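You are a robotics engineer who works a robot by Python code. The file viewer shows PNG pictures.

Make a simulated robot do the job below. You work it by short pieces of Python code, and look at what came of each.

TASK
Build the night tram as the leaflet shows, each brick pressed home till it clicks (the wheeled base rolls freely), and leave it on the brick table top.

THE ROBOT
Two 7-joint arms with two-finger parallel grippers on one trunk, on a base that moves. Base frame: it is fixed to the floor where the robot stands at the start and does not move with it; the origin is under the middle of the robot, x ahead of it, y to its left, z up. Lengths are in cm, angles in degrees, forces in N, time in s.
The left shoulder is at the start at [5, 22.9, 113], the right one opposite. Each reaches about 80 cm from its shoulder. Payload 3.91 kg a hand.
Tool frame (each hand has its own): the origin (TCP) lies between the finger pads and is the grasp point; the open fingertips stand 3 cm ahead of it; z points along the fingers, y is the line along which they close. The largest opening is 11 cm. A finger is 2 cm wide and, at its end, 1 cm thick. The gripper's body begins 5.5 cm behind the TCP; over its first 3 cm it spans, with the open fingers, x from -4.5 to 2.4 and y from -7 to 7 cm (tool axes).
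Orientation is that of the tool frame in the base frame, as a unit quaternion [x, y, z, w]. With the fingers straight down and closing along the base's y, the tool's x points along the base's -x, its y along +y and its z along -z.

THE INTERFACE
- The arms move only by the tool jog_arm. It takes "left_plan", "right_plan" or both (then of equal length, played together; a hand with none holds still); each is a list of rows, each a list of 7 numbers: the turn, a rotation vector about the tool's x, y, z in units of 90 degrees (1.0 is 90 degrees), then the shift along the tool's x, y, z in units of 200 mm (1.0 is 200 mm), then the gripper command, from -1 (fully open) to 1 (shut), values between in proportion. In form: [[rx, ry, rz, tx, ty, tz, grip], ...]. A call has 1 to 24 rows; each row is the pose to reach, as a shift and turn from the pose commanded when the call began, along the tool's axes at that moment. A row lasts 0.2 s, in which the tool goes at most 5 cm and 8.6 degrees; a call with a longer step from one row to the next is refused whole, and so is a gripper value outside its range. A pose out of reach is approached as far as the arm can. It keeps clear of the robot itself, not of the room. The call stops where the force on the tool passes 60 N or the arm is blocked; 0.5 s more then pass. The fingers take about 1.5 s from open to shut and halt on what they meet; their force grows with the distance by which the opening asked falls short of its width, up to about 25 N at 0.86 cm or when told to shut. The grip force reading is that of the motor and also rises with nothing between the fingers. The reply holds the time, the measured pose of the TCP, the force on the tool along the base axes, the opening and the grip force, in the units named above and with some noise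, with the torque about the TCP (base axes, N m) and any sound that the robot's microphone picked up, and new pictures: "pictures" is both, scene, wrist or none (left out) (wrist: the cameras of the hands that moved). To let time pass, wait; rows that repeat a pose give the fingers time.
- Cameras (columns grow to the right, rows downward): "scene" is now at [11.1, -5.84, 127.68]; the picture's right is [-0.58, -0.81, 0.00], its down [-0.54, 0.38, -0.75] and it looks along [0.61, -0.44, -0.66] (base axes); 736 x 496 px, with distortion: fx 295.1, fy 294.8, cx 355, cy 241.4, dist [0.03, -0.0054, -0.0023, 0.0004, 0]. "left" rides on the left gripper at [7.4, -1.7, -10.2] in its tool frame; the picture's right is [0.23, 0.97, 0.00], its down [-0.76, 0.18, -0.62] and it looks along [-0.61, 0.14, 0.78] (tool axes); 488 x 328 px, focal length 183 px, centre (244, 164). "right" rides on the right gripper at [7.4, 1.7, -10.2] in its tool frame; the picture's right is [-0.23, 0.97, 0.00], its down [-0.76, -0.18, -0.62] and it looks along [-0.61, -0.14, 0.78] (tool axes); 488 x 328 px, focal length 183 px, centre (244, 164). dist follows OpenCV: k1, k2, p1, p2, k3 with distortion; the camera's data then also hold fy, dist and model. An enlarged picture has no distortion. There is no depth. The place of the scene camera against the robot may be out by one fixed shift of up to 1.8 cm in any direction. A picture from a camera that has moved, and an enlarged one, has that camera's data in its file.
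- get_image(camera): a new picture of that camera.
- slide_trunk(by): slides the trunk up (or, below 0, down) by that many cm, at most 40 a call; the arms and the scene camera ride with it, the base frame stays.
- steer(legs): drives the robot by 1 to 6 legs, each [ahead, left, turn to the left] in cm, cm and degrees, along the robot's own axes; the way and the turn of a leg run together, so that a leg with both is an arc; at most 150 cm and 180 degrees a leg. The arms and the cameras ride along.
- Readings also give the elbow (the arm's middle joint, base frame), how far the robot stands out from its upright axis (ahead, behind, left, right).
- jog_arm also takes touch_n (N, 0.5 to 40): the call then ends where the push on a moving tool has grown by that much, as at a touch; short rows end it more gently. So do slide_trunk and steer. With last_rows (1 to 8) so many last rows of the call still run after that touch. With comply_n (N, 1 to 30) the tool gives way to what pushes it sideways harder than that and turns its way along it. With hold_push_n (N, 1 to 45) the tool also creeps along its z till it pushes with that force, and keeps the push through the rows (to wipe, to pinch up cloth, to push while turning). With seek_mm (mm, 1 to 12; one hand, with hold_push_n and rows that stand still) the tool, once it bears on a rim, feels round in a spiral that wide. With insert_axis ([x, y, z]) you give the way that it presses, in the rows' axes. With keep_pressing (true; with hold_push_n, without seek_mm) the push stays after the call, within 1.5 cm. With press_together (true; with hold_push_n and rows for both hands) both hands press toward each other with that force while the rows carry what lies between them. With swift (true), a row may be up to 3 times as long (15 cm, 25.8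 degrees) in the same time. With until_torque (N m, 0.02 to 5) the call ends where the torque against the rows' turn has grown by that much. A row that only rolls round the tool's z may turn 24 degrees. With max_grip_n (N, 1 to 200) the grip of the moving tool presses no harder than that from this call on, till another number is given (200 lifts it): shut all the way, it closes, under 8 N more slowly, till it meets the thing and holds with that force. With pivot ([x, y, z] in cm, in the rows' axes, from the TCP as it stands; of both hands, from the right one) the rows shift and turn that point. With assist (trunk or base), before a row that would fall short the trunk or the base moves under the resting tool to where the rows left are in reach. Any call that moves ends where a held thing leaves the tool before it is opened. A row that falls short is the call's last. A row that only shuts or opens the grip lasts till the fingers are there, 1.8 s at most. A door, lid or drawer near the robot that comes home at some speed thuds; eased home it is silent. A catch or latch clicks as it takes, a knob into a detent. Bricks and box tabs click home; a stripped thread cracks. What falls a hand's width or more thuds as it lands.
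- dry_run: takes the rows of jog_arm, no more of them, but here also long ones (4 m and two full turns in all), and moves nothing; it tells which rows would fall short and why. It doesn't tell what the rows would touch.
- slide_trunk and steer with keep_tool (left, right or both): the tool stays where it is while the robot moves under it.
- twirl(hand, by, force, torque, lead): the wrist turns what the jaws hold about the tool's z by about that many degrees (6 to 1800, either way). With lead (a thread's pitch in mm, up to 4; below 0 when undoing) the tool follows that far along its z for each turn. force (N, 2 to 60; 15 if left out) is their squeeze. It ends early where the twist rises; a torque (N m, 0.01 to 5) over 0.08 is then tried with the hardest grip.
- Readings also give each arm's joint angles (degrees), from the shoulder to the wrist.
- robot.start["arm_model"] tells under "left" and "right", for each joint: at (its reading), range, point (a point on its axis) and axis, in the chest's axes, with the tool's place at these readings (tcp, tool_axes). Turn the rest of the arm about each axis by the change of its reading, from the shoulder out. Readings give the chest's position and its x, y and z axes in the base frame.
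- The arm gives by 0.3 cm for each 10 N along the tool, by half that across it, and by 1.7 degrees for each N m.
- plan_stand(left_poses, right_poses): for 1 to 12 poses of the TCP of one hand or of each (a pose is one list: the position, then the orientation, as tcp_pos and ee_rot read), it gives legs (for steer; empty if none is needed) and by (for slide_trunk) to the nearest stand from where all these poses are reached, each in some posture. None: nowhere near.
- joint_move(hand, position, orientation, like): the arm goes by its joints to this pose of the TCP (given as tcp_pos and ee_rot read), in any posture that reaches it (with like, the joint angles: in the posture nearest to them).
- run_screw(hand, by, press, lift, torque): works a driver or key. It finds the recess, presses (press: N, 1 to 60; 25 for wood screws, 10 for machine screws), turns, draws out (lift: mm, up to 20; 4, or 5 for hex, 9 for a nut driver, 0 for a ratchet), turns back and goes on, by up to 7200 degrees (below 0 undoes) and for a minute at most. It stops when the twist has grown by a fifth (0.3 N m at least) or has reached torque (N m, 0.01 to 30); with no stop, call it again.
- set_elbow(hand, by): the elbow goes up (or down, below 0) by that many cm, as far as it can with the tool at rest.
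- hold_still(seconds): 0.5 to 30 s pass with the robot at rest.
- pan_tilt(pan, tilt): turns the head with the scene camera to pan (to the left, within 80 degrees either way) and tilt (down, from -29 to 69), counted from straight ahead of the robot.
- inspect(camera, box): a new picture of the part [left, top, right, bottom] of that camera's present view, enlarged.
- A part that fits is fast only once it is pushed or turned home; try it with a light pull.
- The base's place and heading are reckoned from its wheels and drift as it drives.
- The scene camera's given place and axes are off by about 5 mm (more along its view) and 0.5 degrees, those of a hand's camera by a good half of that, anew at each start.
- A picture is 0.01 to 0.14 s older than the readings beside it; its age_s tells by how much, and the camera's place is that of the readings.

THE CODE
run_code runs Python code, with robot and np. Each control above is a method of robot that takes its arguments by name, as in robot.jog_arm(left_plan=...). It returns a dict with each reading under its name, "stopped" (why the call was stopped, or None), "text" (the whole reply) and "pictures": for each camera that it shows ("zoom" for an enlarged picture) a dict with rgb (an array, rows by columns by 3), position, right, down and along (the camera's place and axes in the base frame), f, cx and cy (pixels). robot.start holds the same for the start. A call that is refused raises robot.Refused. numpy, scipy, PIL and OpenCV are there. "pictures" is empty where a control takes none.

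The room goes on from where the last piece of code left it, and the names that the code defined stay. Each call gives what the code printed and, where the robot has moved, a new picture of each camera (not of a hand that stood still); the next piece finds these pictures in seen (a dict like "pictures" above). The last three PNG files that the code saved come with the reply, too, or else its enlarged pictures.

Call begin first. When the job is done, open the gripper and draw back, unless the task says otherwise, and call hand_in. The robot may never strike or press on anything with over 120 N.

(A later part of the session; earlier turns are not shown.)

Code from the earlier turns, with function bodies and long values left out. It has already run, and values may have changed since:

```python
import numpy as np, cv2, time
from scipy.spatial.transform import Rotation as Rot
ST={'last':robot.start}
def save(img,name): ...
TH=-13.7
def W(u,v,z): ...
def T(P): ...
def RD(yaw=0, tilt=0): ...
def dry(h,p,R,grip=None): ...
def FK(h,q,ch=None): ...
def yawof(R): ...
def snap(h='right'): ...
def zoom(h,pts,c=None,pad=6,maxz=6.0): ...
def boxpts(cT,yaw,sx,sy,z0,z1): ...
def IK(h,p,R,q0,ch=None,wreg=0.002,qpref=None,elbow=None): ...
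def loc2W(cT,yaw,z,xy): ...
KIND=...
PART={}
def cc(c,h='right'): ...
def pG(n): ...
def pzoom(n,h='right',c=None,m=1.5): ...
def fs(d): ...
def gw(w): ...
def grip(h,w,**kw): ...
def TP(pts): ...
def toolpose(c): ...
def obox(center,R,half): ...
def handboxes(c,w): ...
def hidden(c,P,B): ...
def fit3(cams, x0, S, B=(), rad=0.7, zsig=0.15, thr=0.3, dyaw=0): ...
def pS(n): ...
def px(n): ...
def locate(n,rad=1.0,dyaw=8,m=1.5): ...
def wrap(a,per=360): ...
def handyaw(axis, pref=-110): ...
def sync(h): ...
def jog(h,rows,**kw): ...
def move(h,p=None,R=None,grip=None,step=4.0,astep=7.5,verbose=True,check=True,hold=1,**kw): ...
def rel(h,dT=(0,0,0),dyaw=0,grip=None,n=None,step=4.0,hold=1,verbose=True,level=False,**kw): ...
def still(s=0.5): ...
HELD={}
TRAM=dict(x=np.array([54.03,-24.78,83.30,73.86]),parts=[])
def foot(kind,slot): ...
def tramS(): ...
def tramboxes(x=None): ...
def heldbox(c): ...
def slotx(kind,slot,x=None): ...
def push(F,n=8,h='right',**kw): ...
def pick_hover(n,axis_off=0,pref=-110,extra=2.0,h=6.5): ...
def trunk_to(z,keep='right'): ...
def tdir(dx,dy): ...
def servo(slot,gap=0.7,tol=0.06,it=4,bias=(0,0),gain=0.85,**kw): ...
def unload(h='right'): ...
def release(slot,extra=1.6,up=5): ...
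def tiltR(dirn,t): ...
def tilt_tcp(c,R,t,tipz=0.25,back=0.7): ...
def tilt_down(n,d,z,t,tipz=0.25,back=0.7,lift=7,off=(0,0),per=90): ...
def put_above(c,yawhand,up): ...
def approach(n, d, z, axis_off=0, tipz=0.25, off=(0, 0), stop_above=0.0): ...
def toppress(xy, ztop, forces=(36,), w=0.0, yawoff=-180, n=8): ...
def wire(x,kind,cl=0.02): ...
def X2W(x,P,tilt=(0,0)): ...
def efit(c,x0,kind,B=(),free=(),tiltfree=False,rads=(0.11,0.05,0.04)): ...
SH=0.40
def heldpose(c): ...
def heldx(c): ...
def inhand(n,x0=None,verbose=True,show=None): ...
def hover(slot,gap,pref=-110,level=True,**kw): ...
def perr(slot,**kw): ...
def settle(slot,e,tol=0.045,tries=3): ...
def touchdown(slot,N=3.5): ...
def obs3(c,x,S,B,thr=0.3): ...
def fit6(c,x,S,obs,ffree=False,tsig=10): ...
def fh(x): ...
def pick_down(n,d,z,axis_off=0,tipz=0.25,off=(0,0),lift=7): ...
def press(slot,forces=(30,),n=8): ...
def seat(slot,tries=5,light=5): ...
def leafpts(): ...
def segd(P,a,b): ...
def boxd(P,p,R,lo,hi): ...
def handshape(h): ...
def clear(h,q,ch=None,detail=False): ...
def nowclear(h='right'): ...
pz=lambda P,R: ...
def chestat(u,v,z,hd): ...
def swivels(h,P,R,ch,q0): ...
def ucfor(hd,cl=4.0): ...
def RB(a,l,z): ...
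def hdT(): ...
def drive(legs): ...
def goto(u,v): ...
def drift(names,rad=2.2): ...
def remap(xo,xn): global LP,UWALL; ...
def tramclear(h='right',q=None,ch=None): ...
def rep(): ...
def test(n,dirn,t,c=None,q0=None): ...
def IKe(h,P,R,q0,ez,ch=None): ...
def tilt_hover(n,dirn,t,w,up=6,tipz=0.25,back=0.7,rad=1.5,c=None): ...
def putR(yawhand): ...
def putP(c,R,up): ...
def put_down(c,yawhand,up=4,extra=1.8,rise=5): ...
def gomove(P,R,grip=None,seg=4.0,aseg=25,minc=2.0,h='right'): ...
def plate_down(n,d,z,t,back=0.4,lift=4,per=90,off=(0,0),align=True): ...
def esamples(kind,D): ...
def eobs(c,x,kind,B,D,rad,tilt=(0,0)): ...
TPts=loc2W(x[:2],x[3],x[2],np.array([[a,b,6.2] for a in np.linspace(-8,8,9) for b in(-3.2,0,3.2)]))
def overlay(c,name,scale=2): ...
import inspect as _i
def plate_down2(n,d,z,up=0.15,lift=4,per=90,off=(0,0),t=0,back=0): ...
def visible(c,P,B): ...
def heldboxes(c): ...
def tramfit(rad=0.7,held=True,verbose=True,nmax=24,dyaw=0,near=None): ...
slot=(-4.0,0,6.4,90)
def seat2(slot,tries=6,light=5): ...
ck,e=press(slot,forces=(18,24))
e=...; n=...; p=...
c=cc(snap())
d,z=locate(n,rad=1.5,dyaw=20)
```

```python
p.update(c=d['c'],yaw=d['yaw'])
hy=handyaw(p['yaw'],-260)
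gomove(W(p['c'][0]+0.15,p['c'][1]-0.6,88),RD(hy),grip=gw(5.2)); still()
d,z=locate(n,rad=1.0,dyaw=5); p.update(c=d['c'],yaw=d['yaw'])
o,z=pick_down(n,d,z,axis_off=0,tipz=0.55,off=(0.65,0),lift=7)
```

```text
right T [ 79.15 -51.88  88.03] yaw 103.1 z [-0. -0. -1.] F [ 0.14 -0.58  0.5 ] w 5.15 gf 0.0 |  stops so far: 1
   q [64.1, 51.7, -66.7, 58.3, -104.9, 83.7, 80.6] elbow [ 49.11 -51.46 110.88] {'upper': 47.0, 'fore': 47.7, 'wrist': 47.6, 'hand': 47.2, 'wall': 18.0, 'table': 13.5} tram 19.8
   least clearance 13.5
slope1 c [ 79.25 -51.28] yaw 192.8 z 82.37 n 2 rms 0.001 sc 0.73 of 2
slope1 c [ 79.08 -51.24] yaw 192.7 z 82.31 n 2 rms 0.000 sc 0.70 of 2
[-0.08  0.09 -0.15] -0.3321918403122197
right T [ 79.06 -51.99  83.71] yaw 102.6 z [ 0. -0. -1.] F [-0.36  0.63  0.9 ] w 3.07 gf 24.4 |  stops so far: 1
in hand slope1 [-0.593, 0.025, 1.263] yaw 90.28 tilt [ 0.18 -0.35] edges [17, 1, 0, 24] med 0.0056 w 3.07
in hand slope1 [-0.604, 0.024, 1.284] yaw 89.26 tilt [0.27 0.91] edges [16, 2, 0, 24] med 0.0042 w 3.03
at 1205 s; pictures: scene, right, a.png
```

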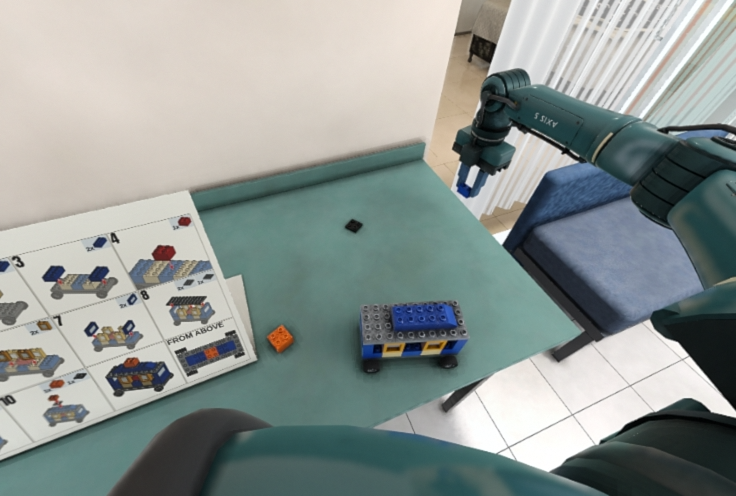

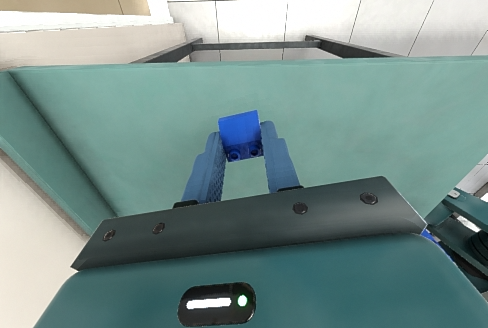

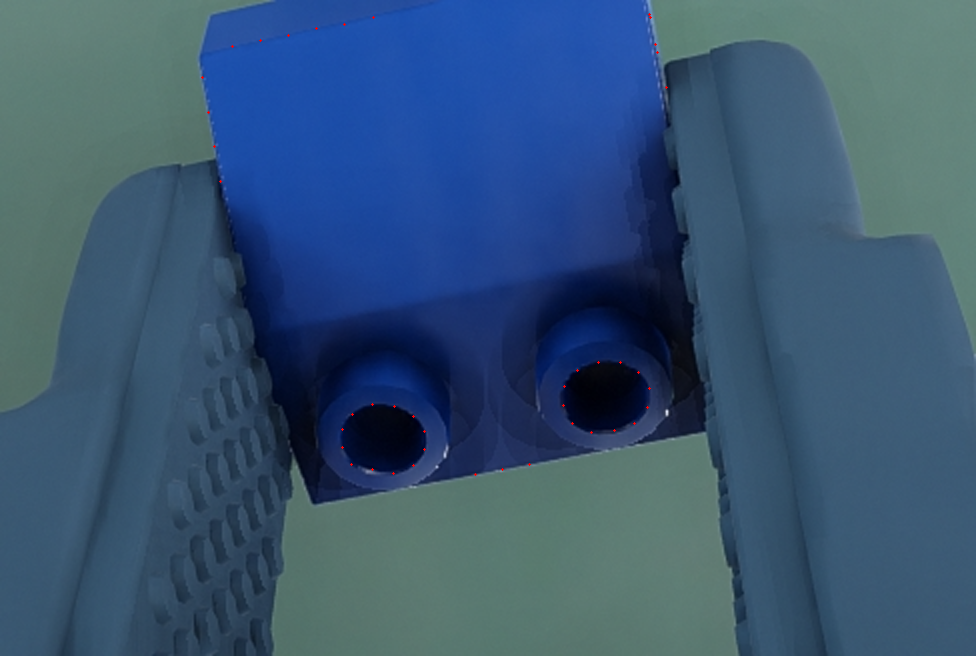

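```python
src=_i.getsource(inhand).replace("k[1]*1.6+0.6","(k[1]*1.6+0.6 if kind!='slope' else 5.2)")
exec(src)
inhand(n)
gomove(W(72,-42,100),RD(-190))
gomove(W(66,-24,101),RD(-110))
trunk_to(128.5)
slot=(4.0,0,6.4,90)
t=slotx('slope',slot); move('right',W(t[0]+0.2,t[1]+0.6,99.5),RD(-107),verbose=False)
still(); inhand(n)
hover(slot,3.2); still(); rep()
inhand(n,show='a.png')
e=perr(slot); save(TRAM['z']['rgb'],'b.png')
```

```text
in hand slope1 [-0.629, 0.014, 1.332] yaw 89.46 tilt [0.41 0.75] edges [25, 18, 0, 24] med 0.0033 w 3.03
right T [ 71.82 -41.9   99.82] yaw 170.0 z [ 0.  0. -1.] F [ 0.48 -1.12 -0.1 ] w 3.03 gf 25.2 |  stops so far: 1
   q [71.6, 63.3, -66.4, 97.0, -97.4, 97.7, 40.9] elbow [ 45.35 -55.32 115.12] {'upper': 47.6, 'fore': 39.6, 'wrist': 38.1, 'hand': 35.6, 'wall': 22.6, 'table': 25.4} tram 18.7
   least clearance 18.6
right T [ 65.98 -24.06 100.79] yaw -110.0 z [-0. -0. -1.] F [-0.08 -0.95 -0.7 ] w 3.03 gf 25.4 |  stops so far: 1
   q [76.0, 47.3, -71.4, 116.1, -95.1, 101.7, -3.8] elbow [ 52.12 -50.15 114.19] {'upper': 46.5, 'fore': 24.9, 'wrist': 22.6, 'hand': 17.3, 'wall': 31.1, 'table': 26.3} tram 8.7
   least clearance 17.3
trunk 128.44 None
in hand slope1 [-0.611, 0.016, 1.283] yaw 89.93 tilt [ 0.54 -0.43] edges [25, 18, 0, 23] med 0.0044 w 3.03
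right T [ 55.48 -20.18  96.81] yaw -107.2 z [-0.01 -0.   -1.  ] F [-0.02  0.1   0.1 ] w 3.03 gf 25.1 |  stops so far: 1
   q [57.4, 46.3, -83.5, 130.2, -117.6, 91.2, 9.0] elbow [ 49.64 -49.76 116.2 ] {'upper': 49.2, 'fore': 25.3, 'wrist': 23.0, 'hand': 16.8, 'wall': 41.4, 'table': 22.3} tram 4.4
in hand slope1 [-0.633, 0.009, 1.32] yaw 90.08 tilt [ 0.39 -0.2 ] edges [25, 18, 0, 23] med 0.0045 w 3.03
tram [54.14, -24.66, 83.16, 72.73] n 10/10 rms 0.005 med 0.003 sc 0.67
   target - held [-0.011, -0.04, -3.48, -0.184] lean [-0.31 -0.31]
at 1219 s; pictures: scene, right, left, a.png, b.png
```

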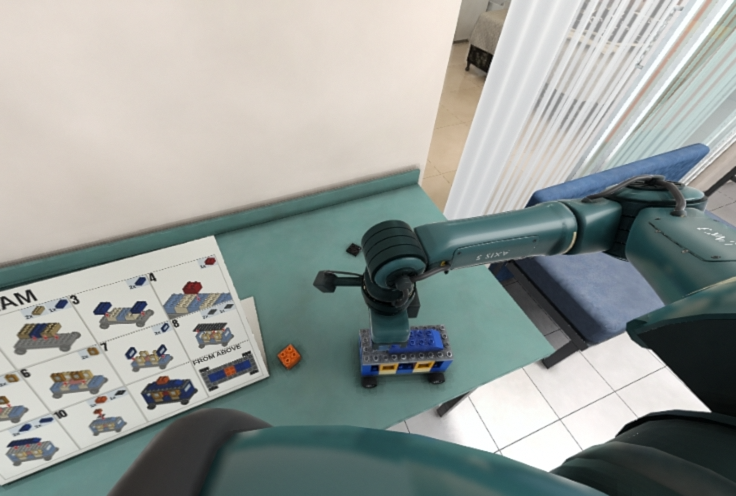

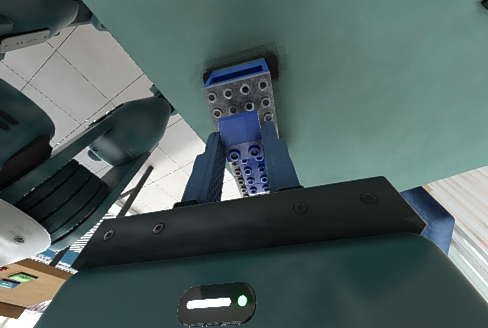

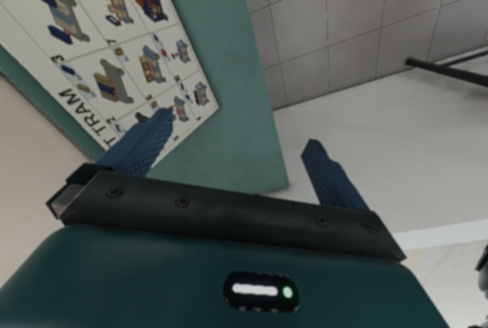

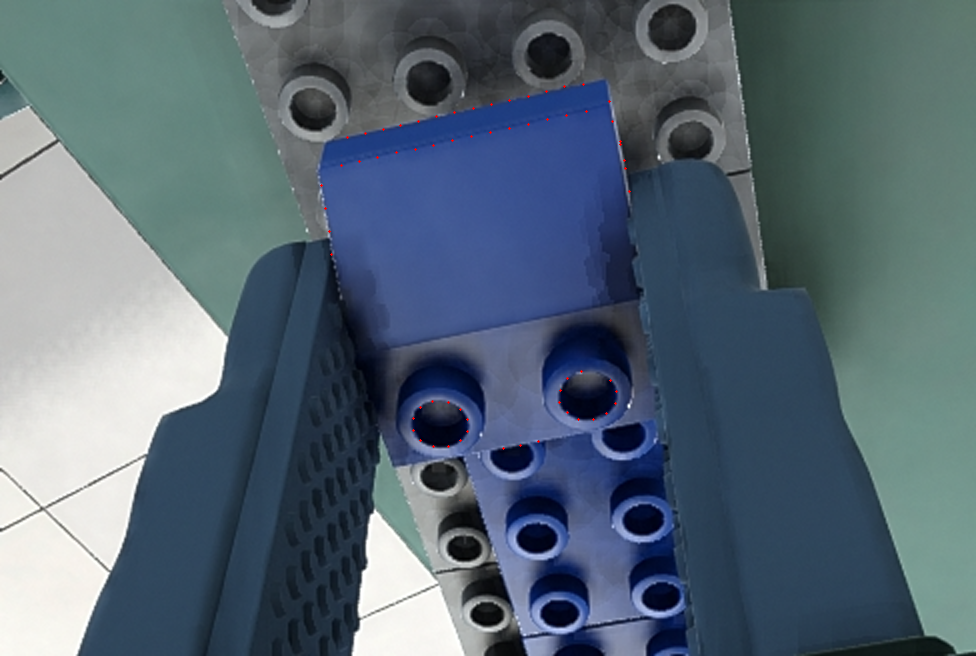

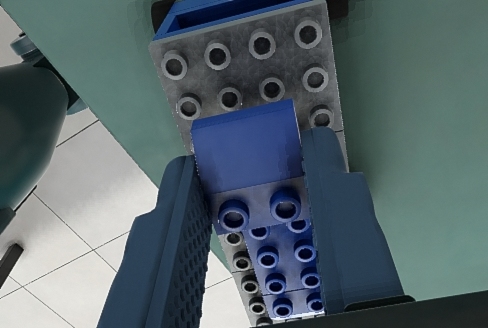

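```python
def heldboxes(c):
    x=heldx(c); kind=PART[HELD['n']]['kind']; k=KIND[kind]
    R=Rot.from_euler('z',TH+x[3],degrees=True); P=W(x[0],x[1],x[2])
    if kind=='slope':
        return [obox(P+R.apply([0,0.3,-SH-0.96]),R,[1.6,1.1,0.96]),obox(P+R.apply([0,0.8,-SH-1.92+0.5]),R,[1.6,1.6,0.5]),obox(P+[0,0,-SH/2],R,[1.25,0.45,SH/2])]
    return [obox(W(x[0],x[1],x[2]-SH-k[2]/2),R,[k[0]*0.8,k[1]*0.8,k[2]/2]),obox(W(x[0],x[1],x[2]-SH/2),R,[k[0]*0.8-0.35,k[1]*0.8-0.35,SH/2])]
e=servo(slot,gap=2.7,tol=0.12,it=2,bias=(0.3,0))
e=servo(slot,gap=1.2,tol=0.12,it=2,bias=(0.25,0))
e=servo(slot,gap=0.75,tol=0.05,bias=(0.04,0))
e=seat2(slot); print(e)
```

```text
tram [54.13, -24.66, 83.16, 72.69] n 13/13 rms 0.005 med 0.005 sc 0.62
   target - held [-0.013, -0.038, -3.48, -0.222] lean [-0.31 -0.31]
tram [54.17, -24.74, 83.31, 72.85] n 10/10 rms 0.006 med 0.007 sc 0.65
   target - held [0.032, -0.402, -2.564, -0.246] lean [-0.3  -0.38]
tram [54.17, -24.73, 83.29, 72.84] n 11/11 rms 0.008 med 0.007 sc 0.63
   target - held [-0.09, -0.343, -2.644, -0.162] lean [-0.18 -0.35]
tram [54.17, -24.73, 83.29, 72.84] n 11/11 rms 0.008 med 0.007 sc 0.63
   target - held [-0.09, -0.343, -2.644, -0.162] lean [-0.18 -0.35]
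tram [54.15, -24.61, 83.36, 72.97] n 12/13 rms 0.008 med 0.009 sc 0.61
   target - held [-0.089, -0.077, -1.143, -0.055] lean [-0.18 -0.3 ]
tram [54.21, -24.64, 83.38, 72.86] n 12/12 rms 0.008 med 0.011 sc 0.59
   target - held [-0.161, -0.266, -1.233, -0.025] lean [-0.25 -0.4 ]
tram [54.21, -24.64, 83.38, 72.87] n 12/12 rms 0.008 med 0.011 sc 0.59
   target - held [-0.161, -0.266, -1.235, -0.016] lean [-0.25 -0.4 ]
tram [54.16, -24.71, 83.33, 72.85] n 11/11 rms 0.007 med 0.006 sc 0.62
   target - held [0.034, -0.042, -0.632, -0.145] lean [-0.31 -0.37]
touch: True
tram [54.19, -24.56, 83.28, 72.86] n 9/9 rms 0.006 med 0.006 sc 0.68
   target - held [-0.003, 0.029, -0.249, -0.091] lean [-0.21 -0.37]
right T [ 55.6  -20.17  93.72] yaw -107.2 z [-0.01 -0.   -1.  ] F [-0.09  0.8   4.9 ] w 3.03 gf 25.3 |  stops so far: 1
tram [54.23, -24.49, 83.28, 72.91] n 9/9 rms 0.005 med 0.005 sc 0.68
   target - held [-0.004, 0.023, -0.251, -0.075] lean [-0.32 -0.47]
[-0.    0.02 -0.25 -0.07]
at 1228 s; pictures: scene, right, 2549_zoom.png, 2552_zoom.png, 2555_zoom.png
```

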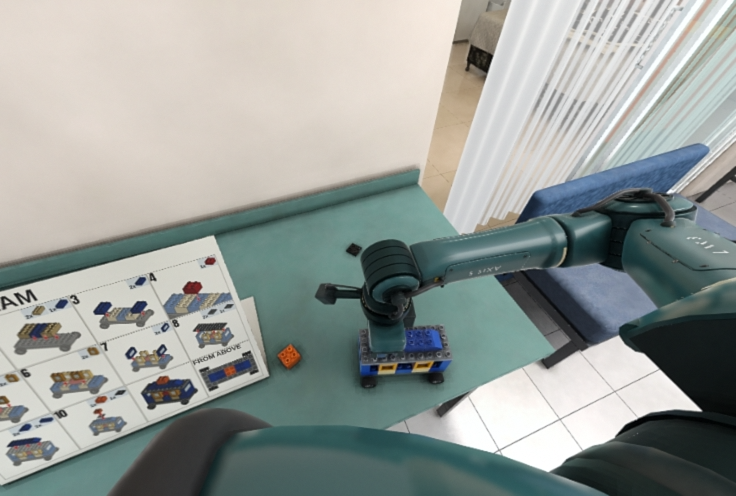

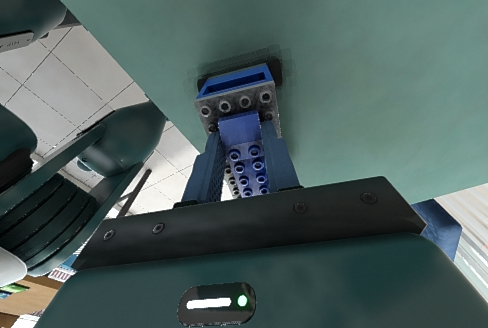

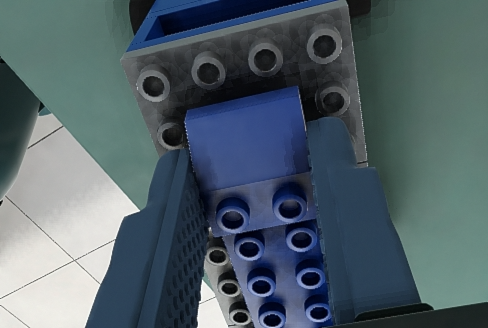

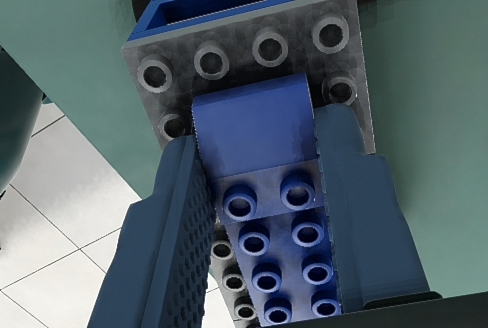

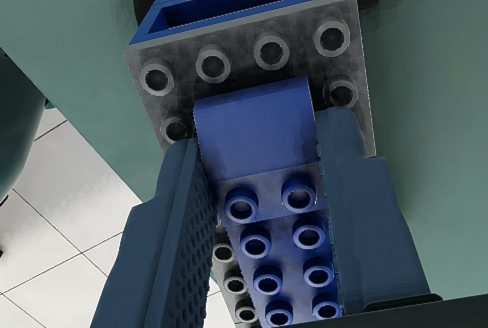

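```python
ck,e=press(slot,forces=(18,24))
print(ck,e)
if ck and abs(e[2])<0.13:
    release(slot,extra=1.6,up=5)
    save(TRAM['z']['rgb'],'a.png')
    n='black'; p=PART[n]
    rel('right',(0,0,2),verbose=False)
    gomove(W(70,-25,100),RD(-120),grip=gw(5.2))
    trunk_to(118)
    hy=handyaw(p['yaw'],-120); print(hy,dry('right',W(*p['c'],83),RD(hy)))
    gomove(W(*p['c'],88),RD(hy),grip=gw(5.2))
    still(); d,z=locate(n,rad=1.5,dyaw=10); save(z['rgb'],'b.png')
```

```text
right T [ 55.64 -20.07  93.28] yaw -107.2 z [-0.01  0.   -1.  ] F [-0.36  0.22 17.  ] w 3.03 gf 24.9 |  heard: click stops so far: 1
unloaded F [-0.1, 0.4, 3.8] [ 55.64 -20.08  93.28]
tram [54.17, -24.54, 83.31, 72.92] n 9/9 rms 0.005 med 0.004 sc 0.69
   target - held [-0.0, 0.029, 0.053, -0.079] lean [-0.49 -0.56]
True [-0.    0.03  0.05 -0.08]
right T [ 55.67 -20.25  98.  ] yaw -107.1 z [-0.01 -0.01 -1.  ] F [0.44 0.73 0.  ] w 4.66 gf 0.1 |  stops so far: 1
tram [54.19, -24.58, 83.17, 72.83] n 27/28 rms 0.006 med 0.008 sc 0.53
right T [ 69.86 -25.06  99.99] yaw -120.2 z [-0.  0. -1.] F [ 0.68 -0.66  0.7 ] w 5.13 gf 0.0 |  stops so far: 1
   q [64.6, 44.4, -74.5, 104.2, -107.8, 91.8, -3.4] elbow [ 51.81 -49.21 118.94] {'upper': 48.7, 'fore': 24.2, 'wrist': 22.0, 'hand': 17.2, 'wall': 25.9, 'table': 25.5} tram 9.6
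   least clearance 16.4
trunk 117.92 None
-54.009057887084964 every row is in reach
right T [ 84.49 -26.27  88.04] yaw -53.7 z [-0.  0. -1.] F [-0.49 -0.12  0.1 ] w 5.13 gf 0.1 |  stops so far: 1
   q [73.2, 25.6, -79.1, 58.6, -104.5, 85.0, -94.5] elbow [ 57.88 -40.63 110.23] {'upper': 38.2, 'fore': 23.6, 'wrist': 23.3, 'hand': 18.1, 'wall': 11.7, 'table': 13.3} tram 14.0
   least clearance 11.7
black c [ 84.58 -26.08] yaw 35.8 z 81.02 n 4 rms 0.004 sc 0.53 of 4
at 1248 s; pictures: scene, right, left, a.png, b.png
```

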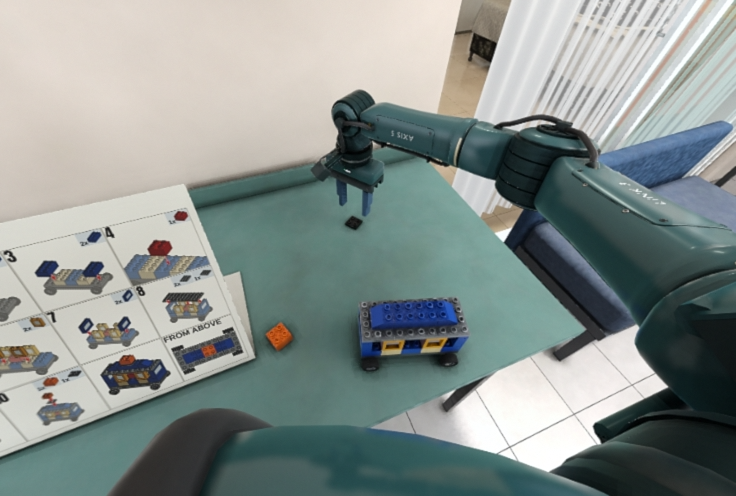

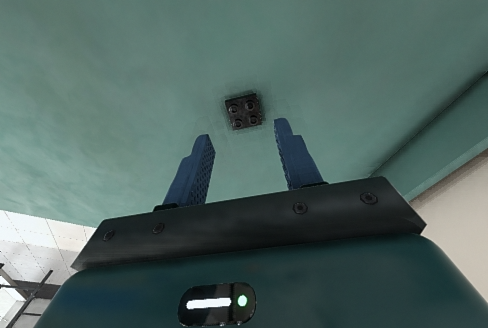

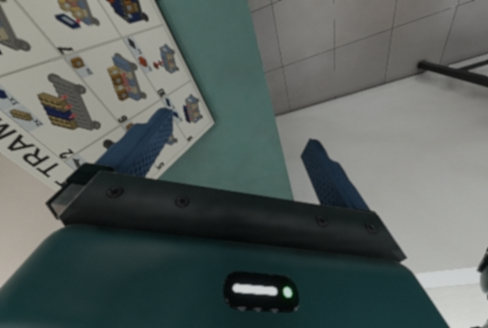

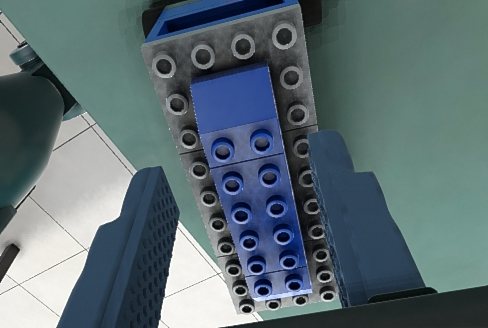

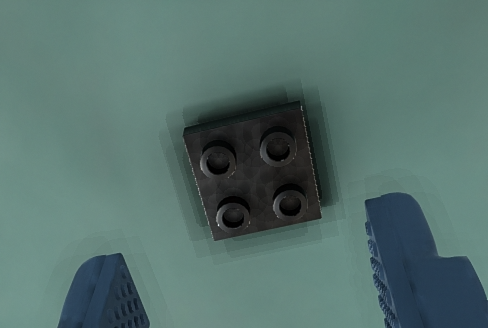

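```python
o,z=plate_down2(n,d,z,up=0.17,lift=5)
```

```text
black c [ 84.55 -25.99] yaw 35.8 z 81.11 n 4 rms 0.005 sc 0.51 of 4
[-0.14  0.02 -0.84] 0.30025777638121554
right T [ 84.58 -26.09  83.  ] yaw -54.0 z [ 0.  0. -1.] F [-0.46 -0.22  0.4 ] w 5.13 gf 0.1 | stopped in row 14 (right hand): the force on the tool changed by as much as was asked; the commanded pose now lies on the row's line, as far along as the tool got stops so far: 1 stopped in row 14 (right hand): the force on the tool changed by as much as was asked; the commanded pose now lies on the row's line, as far along as the tool got
right T [ 84.53 -26.06  83.14] yaw -54.0 z [ 0.  0. -1.] F [-0.05 -0.63 -0.3 ] w 5.13 gf 0.1 |  stops so far: 1
right T [ 84.52 -26.12  83.11] yaw -54.0 z [ 0.  0. -1.] F [-1.16  0.13  0.6 ] w 3.07 gf 25.0 |  stops so far: 1
in hand black [0.053, 0.015, 2.092] yaw 89.85 tilt [-0.31 -0.13] edges [21, 11, 0, 47] med 0.0058 w 3.07
right T [ 84.64 -26.27  88.3 ] yaw -54.0 z [ 0.  0. -1.] F [-0.7   0.34 -0.2 ] w 3.07 gf 25.1 |  stops so far: 1
in hand black [0.056, 0.016, 2.088] yaw 89.77 tilt [-0.72  0.15] edges [21, 16, 0, 48] med 0.0042 w 3.07
at 1258 s; pictures: scene, right, a.png
```

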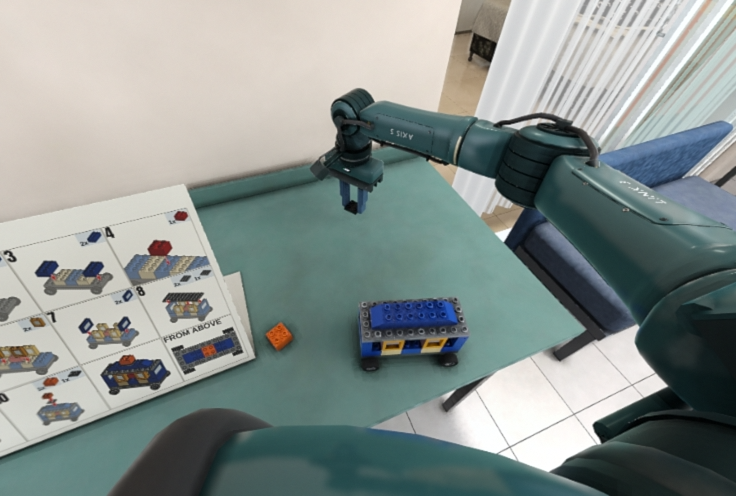

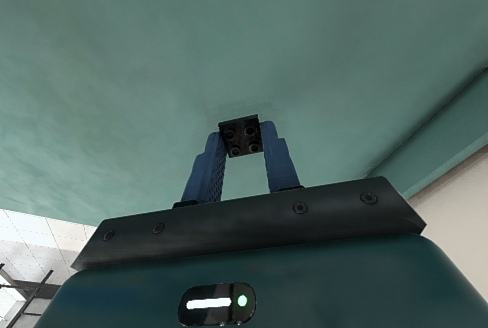

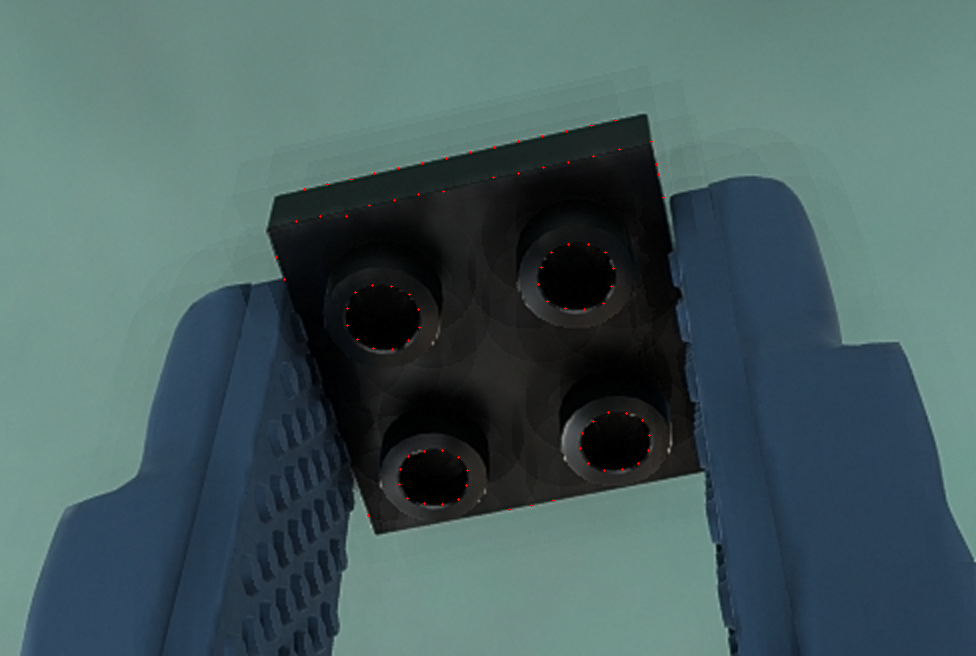

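```python
rel('right',(0,0,11),step=2,verbose=False)
move('right',W(68,-26,101),RD(-90),verbose=False)
trunk_to(129)
slot=(0,0,8.32,0)
t=slotx('p22',slot); move('right',W(t[0],t[1],100),RD(-107),verbose=False)
still(); inhand(n)
hover(slot,2.5); still(); rep()
inhand(n)
e=servo(slot,gap=1.5,tol=0.12,it=2)
e=servo(slot,gap=0.75,tol=0.05)
e=seat2(slot); print(e)
```

```text
trunk 128.2 None
in hand black [0.059, 0.02, 2.081] yaw 89.81 tilt [-0.21  0.49] edges [22, 14, 0, 47] med 0.0073 w 3.07
right T [ 54.09 -24.97  97.27] yaw -107.2 z [ 0. -0. -1.] F [ 0.32  0.39 -0.4 ] w 3.07 gf 25.3 |  stops so far: 1
   q [55.2, 57.4, -81.7, 135.9, -118.4, 88.6, 4.2] elbow [ 45.44 -53.81 117.94] {'upper': 51.3, 'fore': 29.8, 'wrist': 27.6, 'hand': 21.5, 'wall': 43.0, 'table': 22.6} tram 4.7
in hand black [0.075, 0.023, 2.057] yaw 89.97 tilt [-0.37  0.09] edges [21, 9, 0, 47] med 0.0082 w 3.07
tram [54.24, -24.52, 83.38, 72.9] n 20/20 rms 0.010 med 0.010 sc 0.59
   target - held [0.05, 0.404, -2.562, 0.081] lean [0.2  0.33]
tram [54.36, -24.56, 83.38, 72.9] n 18/19 rms 0.011 med 0.011 sc 0.58
   target - held [0.115, -0.368, -1.461, 0.072] lean [0.19 0.29]
tram [54.27, -24.53, 83.34, 72.9] n 20/20 rms 0.012 med 0.013 sc 0.57
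   target - held [-0.045, -0.114, -1.614, 0.028] lean [0.23 0.33]
tram [54.27, -24.53, 83.34, 72.91] n 20/20 rms 0.012 med 0.013 sc 0.57
   target - held [-0.049, -0.112, -1.61, 0.034] lean [0.23 0.33]
tram [54.21, -24.53, 83.27, 72.97] n 20/20 rms 0.009 med 0.012 sc 0.56
   target - held [-0.029, 0.106, -0.709, 0.083] lean [0.2  0.25]
tram [54.19, -24.49, 83.26, 72.84] n 20/20 rms 0.012 med 0.013 sc 0.56
   target - held [-0.091, 0.017, -0.697, 0.059] lean [0.25 0.34]
tram [54.23, -24.37, 83.26, 72.88] n 20/22 rms 0.010 med 0.012 sc 0.56
   target - held [0.043, -0.042, -0.712, 0.064] lean [0.21 0.24]
tram [54.23, -24.36, 83.26, 72.86] n 20/20 rms 0.013 med 0.014 sc 0.56
   target - held [0.039, -0.042, -0.704, 0.058] lean [0.22 0.23]
touch: True
tram [54.38, -24.5, 83.17, 73.02] n 16/22 rms 0.011 med 0.013 sc 0.58
   target - held [0.008, 0.014, -0.293, 0.025] lean [0.24 0.34]
right T [ 54.14 -24.33  95.01] yaw -107.0 z [ 0.01 -0.01 -1.  ] F [-0.22  0.05  5.4 ] w 3.07 gf 25.2 |  stops so far: 1
tram [54.4, -24.46, 83.19, 73.02] n 22/22 rms 0.012 med 0.012 sc 0.56
   target - held [0.009, 0.015, -0.273, 0.009] lean [0.15 0.24]
[ 0.01  0.02 -0.27  0.01]
at 1276 s; pictures: scene, right, left, 2646_zoom.png, 2649_zoom.png, 2652_zoom.png
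```

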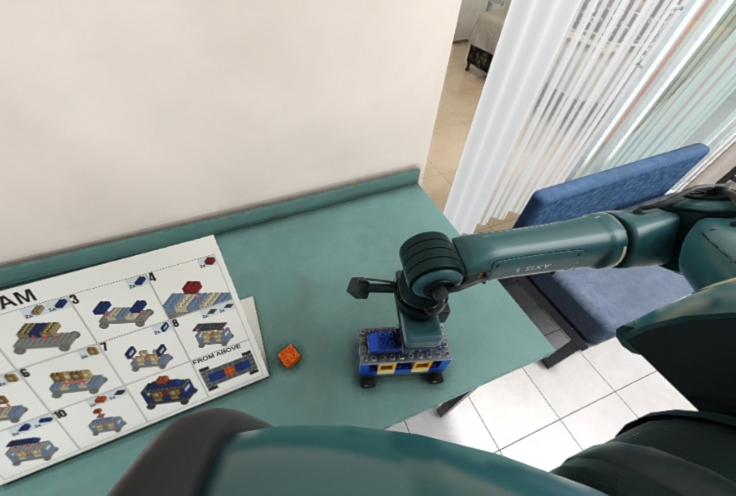

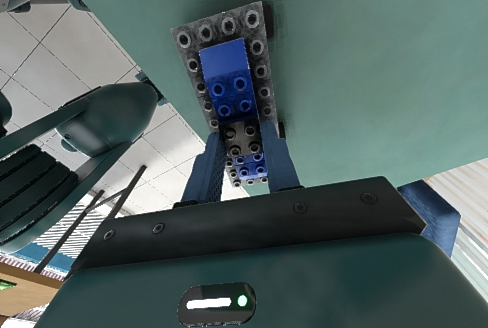

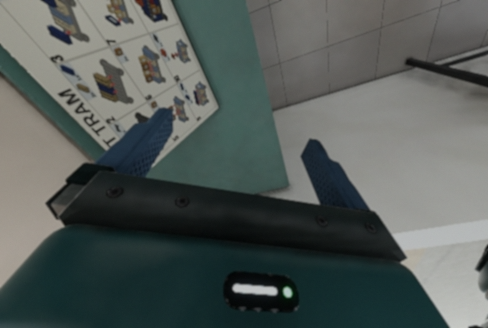

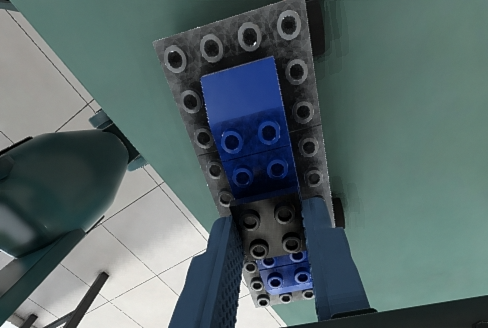

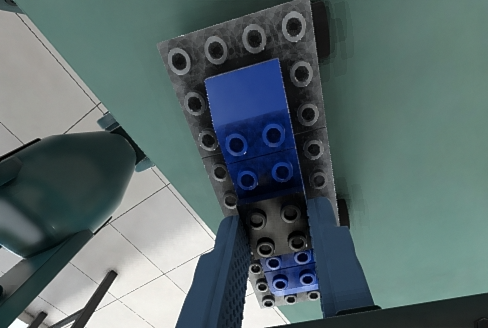

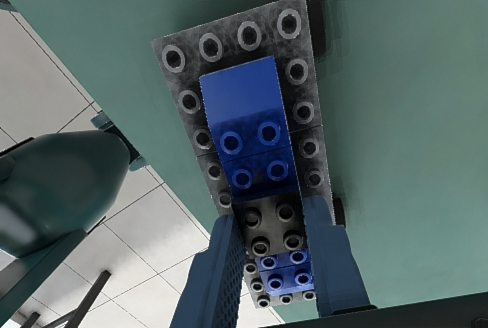

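```python
ck,e=press(slot,forces=(18,24))
print(ck,e)
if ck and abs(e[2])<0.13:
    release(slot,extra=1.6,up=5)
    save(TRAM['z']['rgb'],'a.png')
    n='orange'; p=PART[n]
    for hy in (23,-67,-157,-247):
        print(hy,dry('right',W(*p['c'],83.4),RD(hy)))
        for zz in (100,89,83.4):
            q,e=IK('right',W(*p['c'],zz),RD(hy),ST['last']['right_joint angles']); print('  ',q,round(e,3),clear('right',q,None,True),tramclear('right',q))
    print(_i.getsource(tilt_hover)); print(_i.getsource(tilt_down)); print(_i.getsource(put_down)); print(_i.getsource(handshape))
```

```text
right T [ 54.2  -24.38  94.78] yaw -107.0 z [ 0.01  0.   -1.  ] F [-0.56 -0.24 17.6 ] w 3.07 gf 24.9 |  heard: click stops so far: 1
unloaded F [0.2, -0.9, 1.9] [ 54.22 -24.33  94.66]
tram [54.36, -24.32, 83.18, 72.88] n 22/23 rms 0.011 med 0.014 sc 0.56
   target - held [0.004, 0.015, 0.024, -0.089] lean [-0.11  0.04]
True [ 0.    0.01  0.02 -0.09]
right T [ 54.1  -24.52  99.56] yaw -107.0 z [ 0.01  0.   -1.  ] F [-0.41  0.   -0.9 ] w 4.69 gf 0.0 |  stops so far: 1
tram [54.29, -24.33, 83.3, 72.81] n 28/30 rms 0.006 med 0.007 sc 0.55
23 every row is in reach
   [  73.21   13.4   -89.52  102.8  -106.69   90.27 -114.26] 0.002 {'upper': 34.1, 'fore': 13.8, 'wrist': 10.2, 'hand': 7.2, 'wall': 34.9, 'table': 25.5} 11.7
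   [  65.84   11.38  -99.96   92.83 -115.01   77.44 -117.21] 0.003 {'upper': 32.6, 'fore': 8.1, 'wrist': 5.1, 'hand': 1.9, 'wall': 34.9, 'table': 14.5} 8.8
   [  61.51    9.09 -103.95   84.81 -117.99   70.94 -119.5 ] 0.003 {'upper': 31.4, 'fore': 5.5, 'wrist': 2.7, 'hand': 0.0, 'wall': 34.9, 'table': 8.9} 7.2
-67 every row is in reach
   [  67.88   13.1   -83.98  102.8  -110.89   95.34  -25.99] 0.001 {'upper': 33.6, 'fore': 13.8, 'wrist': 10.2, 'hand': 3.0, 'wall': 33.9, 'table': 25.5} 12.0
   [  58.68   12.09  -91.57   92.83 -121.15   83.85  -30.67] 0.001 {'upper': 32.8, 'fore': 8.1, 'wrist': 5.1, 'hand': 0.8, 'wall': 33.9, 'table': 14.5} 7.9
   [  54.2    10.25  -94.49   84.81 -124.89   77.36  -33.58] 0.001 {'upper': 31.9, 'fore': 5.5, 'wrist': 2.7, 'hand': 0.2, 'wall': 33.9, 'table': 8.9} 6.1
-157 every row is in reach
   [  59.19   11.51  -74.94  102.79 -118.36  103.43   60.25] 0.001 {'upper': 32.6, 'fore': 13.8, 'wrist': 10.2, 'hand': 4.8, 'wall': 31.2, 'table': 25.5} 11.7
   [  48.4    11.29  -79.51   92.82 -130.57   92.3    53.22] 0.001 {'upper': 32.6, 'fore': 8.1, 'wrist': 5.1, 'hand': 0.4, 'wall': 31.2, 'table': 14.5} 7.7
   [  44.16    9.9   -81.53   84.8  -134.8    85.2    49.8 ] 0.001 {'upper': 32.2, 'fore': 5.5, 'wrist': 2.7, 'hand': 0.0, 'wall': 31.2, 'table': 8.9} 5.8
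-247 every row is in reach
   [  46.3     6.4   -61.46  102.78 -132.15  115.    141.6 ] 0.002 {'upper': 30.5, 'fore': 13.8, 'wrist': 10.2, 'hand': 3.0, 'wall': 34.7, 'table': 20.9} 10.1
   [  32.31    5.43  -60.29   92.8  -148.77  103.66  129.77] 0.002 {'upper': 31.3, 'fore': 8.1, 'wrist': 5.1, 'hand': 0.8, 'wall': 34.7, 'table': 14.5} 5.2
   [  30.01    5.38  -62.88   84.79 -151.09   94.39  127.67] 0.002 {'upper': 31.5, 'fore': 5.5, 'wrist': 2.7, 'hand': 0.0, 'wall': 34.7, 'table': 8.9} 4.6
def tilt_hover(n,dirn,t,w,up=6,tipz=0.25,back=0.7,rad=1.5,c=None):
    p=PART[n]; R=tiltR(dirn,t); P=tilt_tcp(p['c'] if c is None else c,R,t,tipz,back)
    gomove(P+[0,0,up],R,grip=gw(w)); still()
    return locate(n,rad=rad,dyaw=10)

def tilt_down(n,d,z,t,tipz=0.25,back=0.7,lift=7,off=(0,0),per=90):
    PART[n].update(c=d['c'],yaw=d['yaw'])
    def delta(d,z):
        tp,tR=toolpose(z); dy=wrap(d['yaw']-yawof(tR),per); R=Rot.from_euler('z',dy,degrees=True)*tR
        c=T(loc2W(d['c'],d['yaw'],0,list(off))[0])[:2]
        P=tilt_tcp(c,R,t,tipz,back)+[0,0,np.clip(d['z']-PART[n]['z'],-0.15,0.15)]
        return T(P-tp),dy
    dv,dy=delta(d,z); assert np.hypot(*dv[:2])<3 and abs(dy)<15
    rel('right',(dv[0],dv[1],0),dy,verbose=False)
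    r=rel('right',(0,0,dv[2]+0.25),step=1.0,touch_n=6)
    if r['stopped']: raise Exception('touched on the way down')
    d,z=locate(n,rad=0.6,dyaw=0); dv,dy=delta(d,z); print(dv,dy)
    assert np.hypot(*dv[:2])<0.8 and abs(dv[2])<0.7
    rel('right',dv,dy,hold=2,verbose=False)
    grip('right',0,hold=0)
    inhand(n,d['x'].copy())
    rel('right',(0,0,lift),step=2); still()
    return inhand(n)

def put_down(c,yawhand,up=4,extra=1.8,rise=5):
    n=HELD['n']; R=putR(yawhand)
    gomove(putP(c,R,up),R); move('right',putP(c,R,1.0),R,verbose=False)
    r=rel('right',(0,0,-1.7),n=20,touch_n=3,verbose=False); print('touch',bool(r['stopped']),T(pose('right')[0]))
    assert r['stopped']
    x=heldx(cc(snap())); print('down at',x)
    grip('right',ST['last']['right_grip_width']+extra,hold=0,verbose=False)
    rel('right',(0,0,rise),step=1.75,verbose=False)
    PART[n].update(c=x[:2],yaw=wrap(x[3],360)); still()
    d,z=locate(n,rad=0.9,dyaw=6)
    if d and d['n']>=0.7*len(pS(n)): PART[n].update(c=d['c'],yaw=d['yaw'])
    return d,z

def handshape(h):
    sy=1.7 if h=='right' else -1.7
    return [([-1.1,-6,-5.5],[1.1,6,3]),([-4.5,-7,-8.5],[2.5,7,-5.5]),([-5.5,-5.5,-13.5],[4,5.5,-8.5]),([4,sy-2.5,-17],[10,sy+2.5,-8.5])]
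at 1283 s; pictures: scene, right, a.png
```

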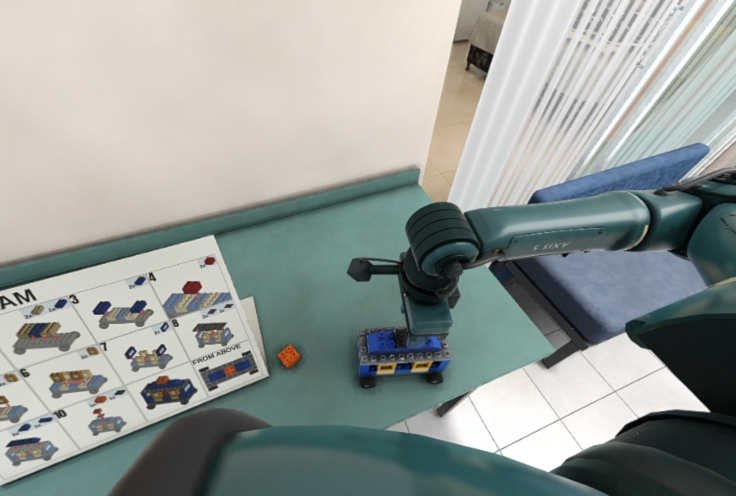

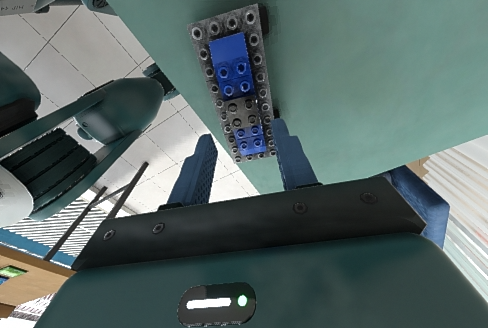

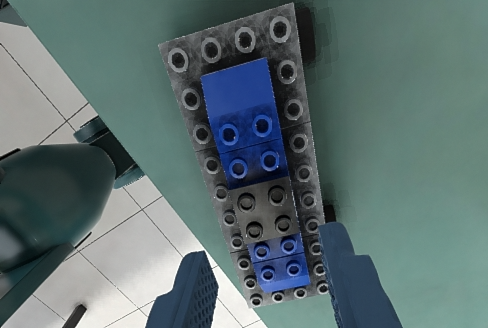

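```python
print(TPts[:,2].max(), TPts.shape)
for dirn in (23,113):
    for t in (15,20,25,30,35):
        for flip in (0,1):
            R=tiltR(dirn,t)
            if flip: R=R*Rot.from_euler('z',180,degrees=True)
            P=tilt_tcp(p['c'],R,t,0.25,0.7)
            out=[]
            for up in (6,0):
                q,e=IK('right',P+[0,0,up],R,ST['last']['right_joint angles']); cl=clear('right',q,None,True); out.append((round(e,2),min(cl['fore'],cl['wrist'],cl['hand']),cl['table'],tramclear('right',q)))
            print(dirn,t,flip,round(yawof(R)),out,np.round(q))
```

```text
89.42885173731719 (27, 3)
23 15 0 -157 [(0.0, 2.3, 13.6, 6.3), (0.0, 0.0, 7.6, 4.3)] [  37.   15.  -81.   96. -153.   79.   55.]
23 15 1 23 [(0.0, 2.3, 14.1, 7.4), (0.0, 0.0, 8.1, 5.5)] [  68.   11. -117.   96. -134.   61.  -98.]
23 20 0 -157 [(0.0, 2.3, 13.0, 5.7), (0.0, 0.0, 7.0, 3.6)] [  35.   17.  -81.   99. -160.   77.   56.]
23 20 1 23 [(0.0, 2.3, 13.7, 7.0), (0.0, 0.0, 7.7, 5.0)] [  70.   10. -121.   99. -142.   59.  -90.]
23 25 0 -157 [(0.0, 2.3, 12.5, 5.0), (0.0, 0.0, 6.5, 3.1)] [  37.   19.  -86.  101. -164.   73.   63.]
23 25 1 23 [(0.0, 2.3, 12.9, 6.5), (0.0, 0.0, 6.9, 4.5)] [  70.   10. -125.  101. -150.   59.  -82.]
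23 30 0 -157 [(0.0, 2.4, 11.9, 4.4), (0.01, 0.0, 5.9, 2.5)] [  53.   18. -107.  102. -164.   67.   83.]
23 30 1 23 [(0.0, 2.4, 11.7, 6.0), (0.0, 0.0, 5.7, 3.7)] [  70.    9. -128.  102. -158.   61.  -75.]
23 35 0 -157 [(0.01, 2.4, 11.2, 3.8), (0.02, 0.0, 5.2, 2.0)] [  74.    5. -135.  103. -164.   61.  117.]
23 35 1 23 [(0.0, 2.4, 10.5, 5.5), (0.0, 0.0, 4.5, 2.8)] [  74.    5. -136.  103. -164.   61.  -63.]
113 15 0 -67 [(0.0, 2.0, 13.6, 6.2), (0.0, 1.9, 7.6, 4.3)] [  50.   18.  -88.   86. -117.   67.  -45.]
113 15 1 113 [(0.0, 1.4, 14.1, 6.1), (0.0, 0.7, 8.1, 3.8)] [  30.   12.  -60.   86. -136.   84.  122.]
113 20 0 -67 [(0.0, 2.3, 13.0, 5.6), (0.0, 2.8, 7.0, 3.6)] [  49.   20.  -85.   86. -113.   65.  -50.]
113 20 1 113 [(0.0, 1.6, 13.7, 6.1), (0.0, 1.4, 7.7, 3.8)] [  30.   14.  -60.   86. -130.   81.  120.]
113 25 0 -67 [(0.0, 2.3, 12.5, 5.1), (0.0, 3.1, 6.5, 3.0)] [  46.   21.  -82.   85. -109.   62.  -55.]
113 25 1 113 [(0.0, 2.0, 12.9, 5.5), (0.0, 2.2, 6.9, 3.8)] [  31.   16.  -60.   85. -123.   77.  117.]
113 30 0 -67 [(0.0, 2.2, 11.9, 4.6), (0.0, 3.5, 5.9, 2.6)] [  44.   22.  -79.   84. -105.   61.  -61.]
113 30 1 113 [(0.0, 2.2, 11.7, 5.0), (0.0, 2.9, 5.7, 3.2)] [  32.   18.  -61.   84. -116.   73.  114.]
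113 35 0 -67 [(0.0, 2.2, 11.2, 3.9), (0.0, 3.5, 5.2, 2.5)] [  41.   23.  -75.   82. -100.   61.  -68.]
113 35 1 113 [(0.0, 2.2, 10.5, 4.6), (0.0, 3.5, 4.5, 2.7)] [  33.   20.  -62.   82. -109.   69.  110.]
at 1283 s; pictures: none, as the robot has not moved
```

```python
def mkT():
    x=TRAM['x']; L=[]
    for xx in np.linspace(-8,8,9):
        for yy in (-3.2,0,3.2): L.append([xx,yy,6.8])
        for yy in (-4.4,4.4): L.append([xx,yy,0])
    for xx in (-4.8,-2.4,0,2.4,4.8):
        for yy in (-1.6,1.6): L.append([xx,yy,8.72])
    top=max(s[2]+KIND[k][2]+SH for k,s in TRAM['parts'])
    for xx in (-1.6,1.6):
        for yy in (-1.6,1.6): L.append([xx,yy,top])
    return loc2W(x[:2],x[3],x[2],np.array(L))
print(TPts[:3]); TPts=mkT(); print(TPts[:3])
def tcl(q):
    p_,R_,pts=FK('right',q,None)
    return [round(float(v),1) for v in [segd(TPts,pts[1],pts[3]).min()-8,segd(TPts,pts[3],pts[5]).min()-6.6]+[boxd(TPts,p_,R_,lo,hi).min() for lo,hi in handshape('right')]]
for t in (18,20,22,25):
    R=tiltR(113,t); P=tilt_tcp(p['c'],R,t,0.25,0.7); q=ST['last']['right_joint angles']
    for back in (12,8,5,0):
        Pi=P+R.apply([0,0,-back]); q,e=IK('right',Pi,R,q); print(t,back,T(Pi),clear('right',q,None,True),tcl(q))
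```

```text
[[ 45.38 -45.24  89.43]
 [ 42.64 -43.6   89.43]
 [ 39.9  -41.95  89.43]]
[[ 45.62 -45.01  90.1 ]
 [ 42.88 -43.36  90.1 ]
 [ 40.13 -41.72  90.1 ]]
18 12 [64.16 -8.21 94.82] {'upper': 40.9, 'fore': 13.2, 'wrist': 10.3, 'hand': 5.0, 'wall': 31.2, 'table': 18.7} [16.4, 14.5, 6.5, 8.1, 10.8, 17.7]
18 8 [63.68 -7.07 91.02] {'upper': 39.6, 'fore': 11.4, 'wrist': 8.5, 'hand': 4.5, 'wall': 31.7, 'table': 14.9} [14.3, 11.6, 6.5, 5.3, 7.7, 15.5]
18 5 [63.31 -6.22 88.17] {'upper': 38.5, 'fore': 10.0, 'wrist': 7.1, 'hand': 3.8, 'wall': 32.1, 'table': 12.0} [12.8, 9.4, 6.5, 3.7, 5.2, 14.5]
18 0 [62.71 -4.8  83.41] {'upper': 36.5, 'fore': 7.7, 'wrist': 4.9, 'hand': 2.4, 'wall': 32.7, 'table': 7.3} [10.2, 5.8, 7.4, 3.6, 3.4, 13.8]
20 12 [64.34 -8.65 94.69] {'upper': 41.6, 'fore': 13.7, 'wrist': 10.7, 'hand': 5.4, 'wall': 30.9, 'table': 18.3} [16.5, 14.3, 6.2, 7.7, 10.4, 17.2]
20 8 [63.81 -7.39 90.93] {'upper': 40.2, 'fore': 11.8, 'wrist': 8.9, 'hand': 4.7, 'wall': 31.5, 'table': 14.6} [14.4, 11.3, 6.2, 4.8, 7.3, 15.1]
20 5 [63.41 -6.44 88.11] {'upper': 39.0, 'fore': 10.4, 'wrist': 7.5, 'hand': 4.3, 'wall': 31.9, 'table': 11.7} [12.8, 9.1, 6.2, 3.3, 4.8, 14.0]
20 0 [62.74 -4.87 83.41] {'upper': 36.9, 'fore': 8.1, 'wrist': 5.2, 'hand': 2.8, 'wall': 32.6, 'table': 7.0} [10.1, 5.6, 7.3, 3.5, 3.1, 13.5]
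22 12 [64.53 -9.07 94.53] {'upper': 42.2, 'fore': 14.2, 'wrist': 11.2, 'hand': 5.8, 'wall': 30.7, 'table': 17.9} [16.6, 14.1, 6.0, 7.3, 10.1, 16.8]
22 8 [63.94 -7.7  90.82] {'upper': 40.7, 'fore': 12.3, 'wrist': 9.3, 'hand': 5.0, 'wall': 31.3, 'table': 14.2} [14.5, 11.1, 6.0, 4.4, 7.0, 14.7]
22 5 [63.5  -6.66 88.04] {'upper': 39.5, 'fore': 10.9, 'wrist': 7.9, 'hand': 4.4, 'wall': 31.7, 'table': 11.5} [12.8, 8.9, 6.0, 2.9, 4.4, 13.6]
22 0 [62.77 -4.94 83.41] {'upper': 37.3, 'fore': 8.5, 'wrist': 5.5, 'hand': 2.9, 'wall': 32.4, 'table': 6.8} [10.1, 5.3, 7.1, 3.3, 2.9, 13.2]
25 12 [64.79 -9.71 94.27] {'upper': 43.0, 'fore': 15.1, 'wrist': 11.9, 'hand': 6.3, 'wall': 30.3, 'table': 17.4} [16.7, 13.7, 5.5, 6.7, 9.6, 16.2]
25 8 [64.13 -8.15 90.64] {'upper': 41.4, 'fore': 13.1, 'wrist': 9.9, 'hand': 5.4, 'wall': 30.9, 'table': 13.7} [14.5, 10.7, 5.5, 3.8, 6.5, 14.0]
25 5 [63.64 -6.98 87.92] {'upper': 40.1, 'fore': 11.6, 'wrist': 8.5, 'hand': 4.7, 'wall': 31.4, 'table': 11.0} [12.8, 8.5, 5.5, 2.2, 3.9, 13.0]
25 0 [62.81 -5.04 83.39] {'upper': 37.8, 'fore': 9.1, 'wrist': 6.0, 'hand': 3.1, 'wall': 32.3, 'table': 6.5} [10.1, 4.9, 6.9, 3.0, 2.5, 12.7]
at 1283 s; pictures: none, as the robot has not moved
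```

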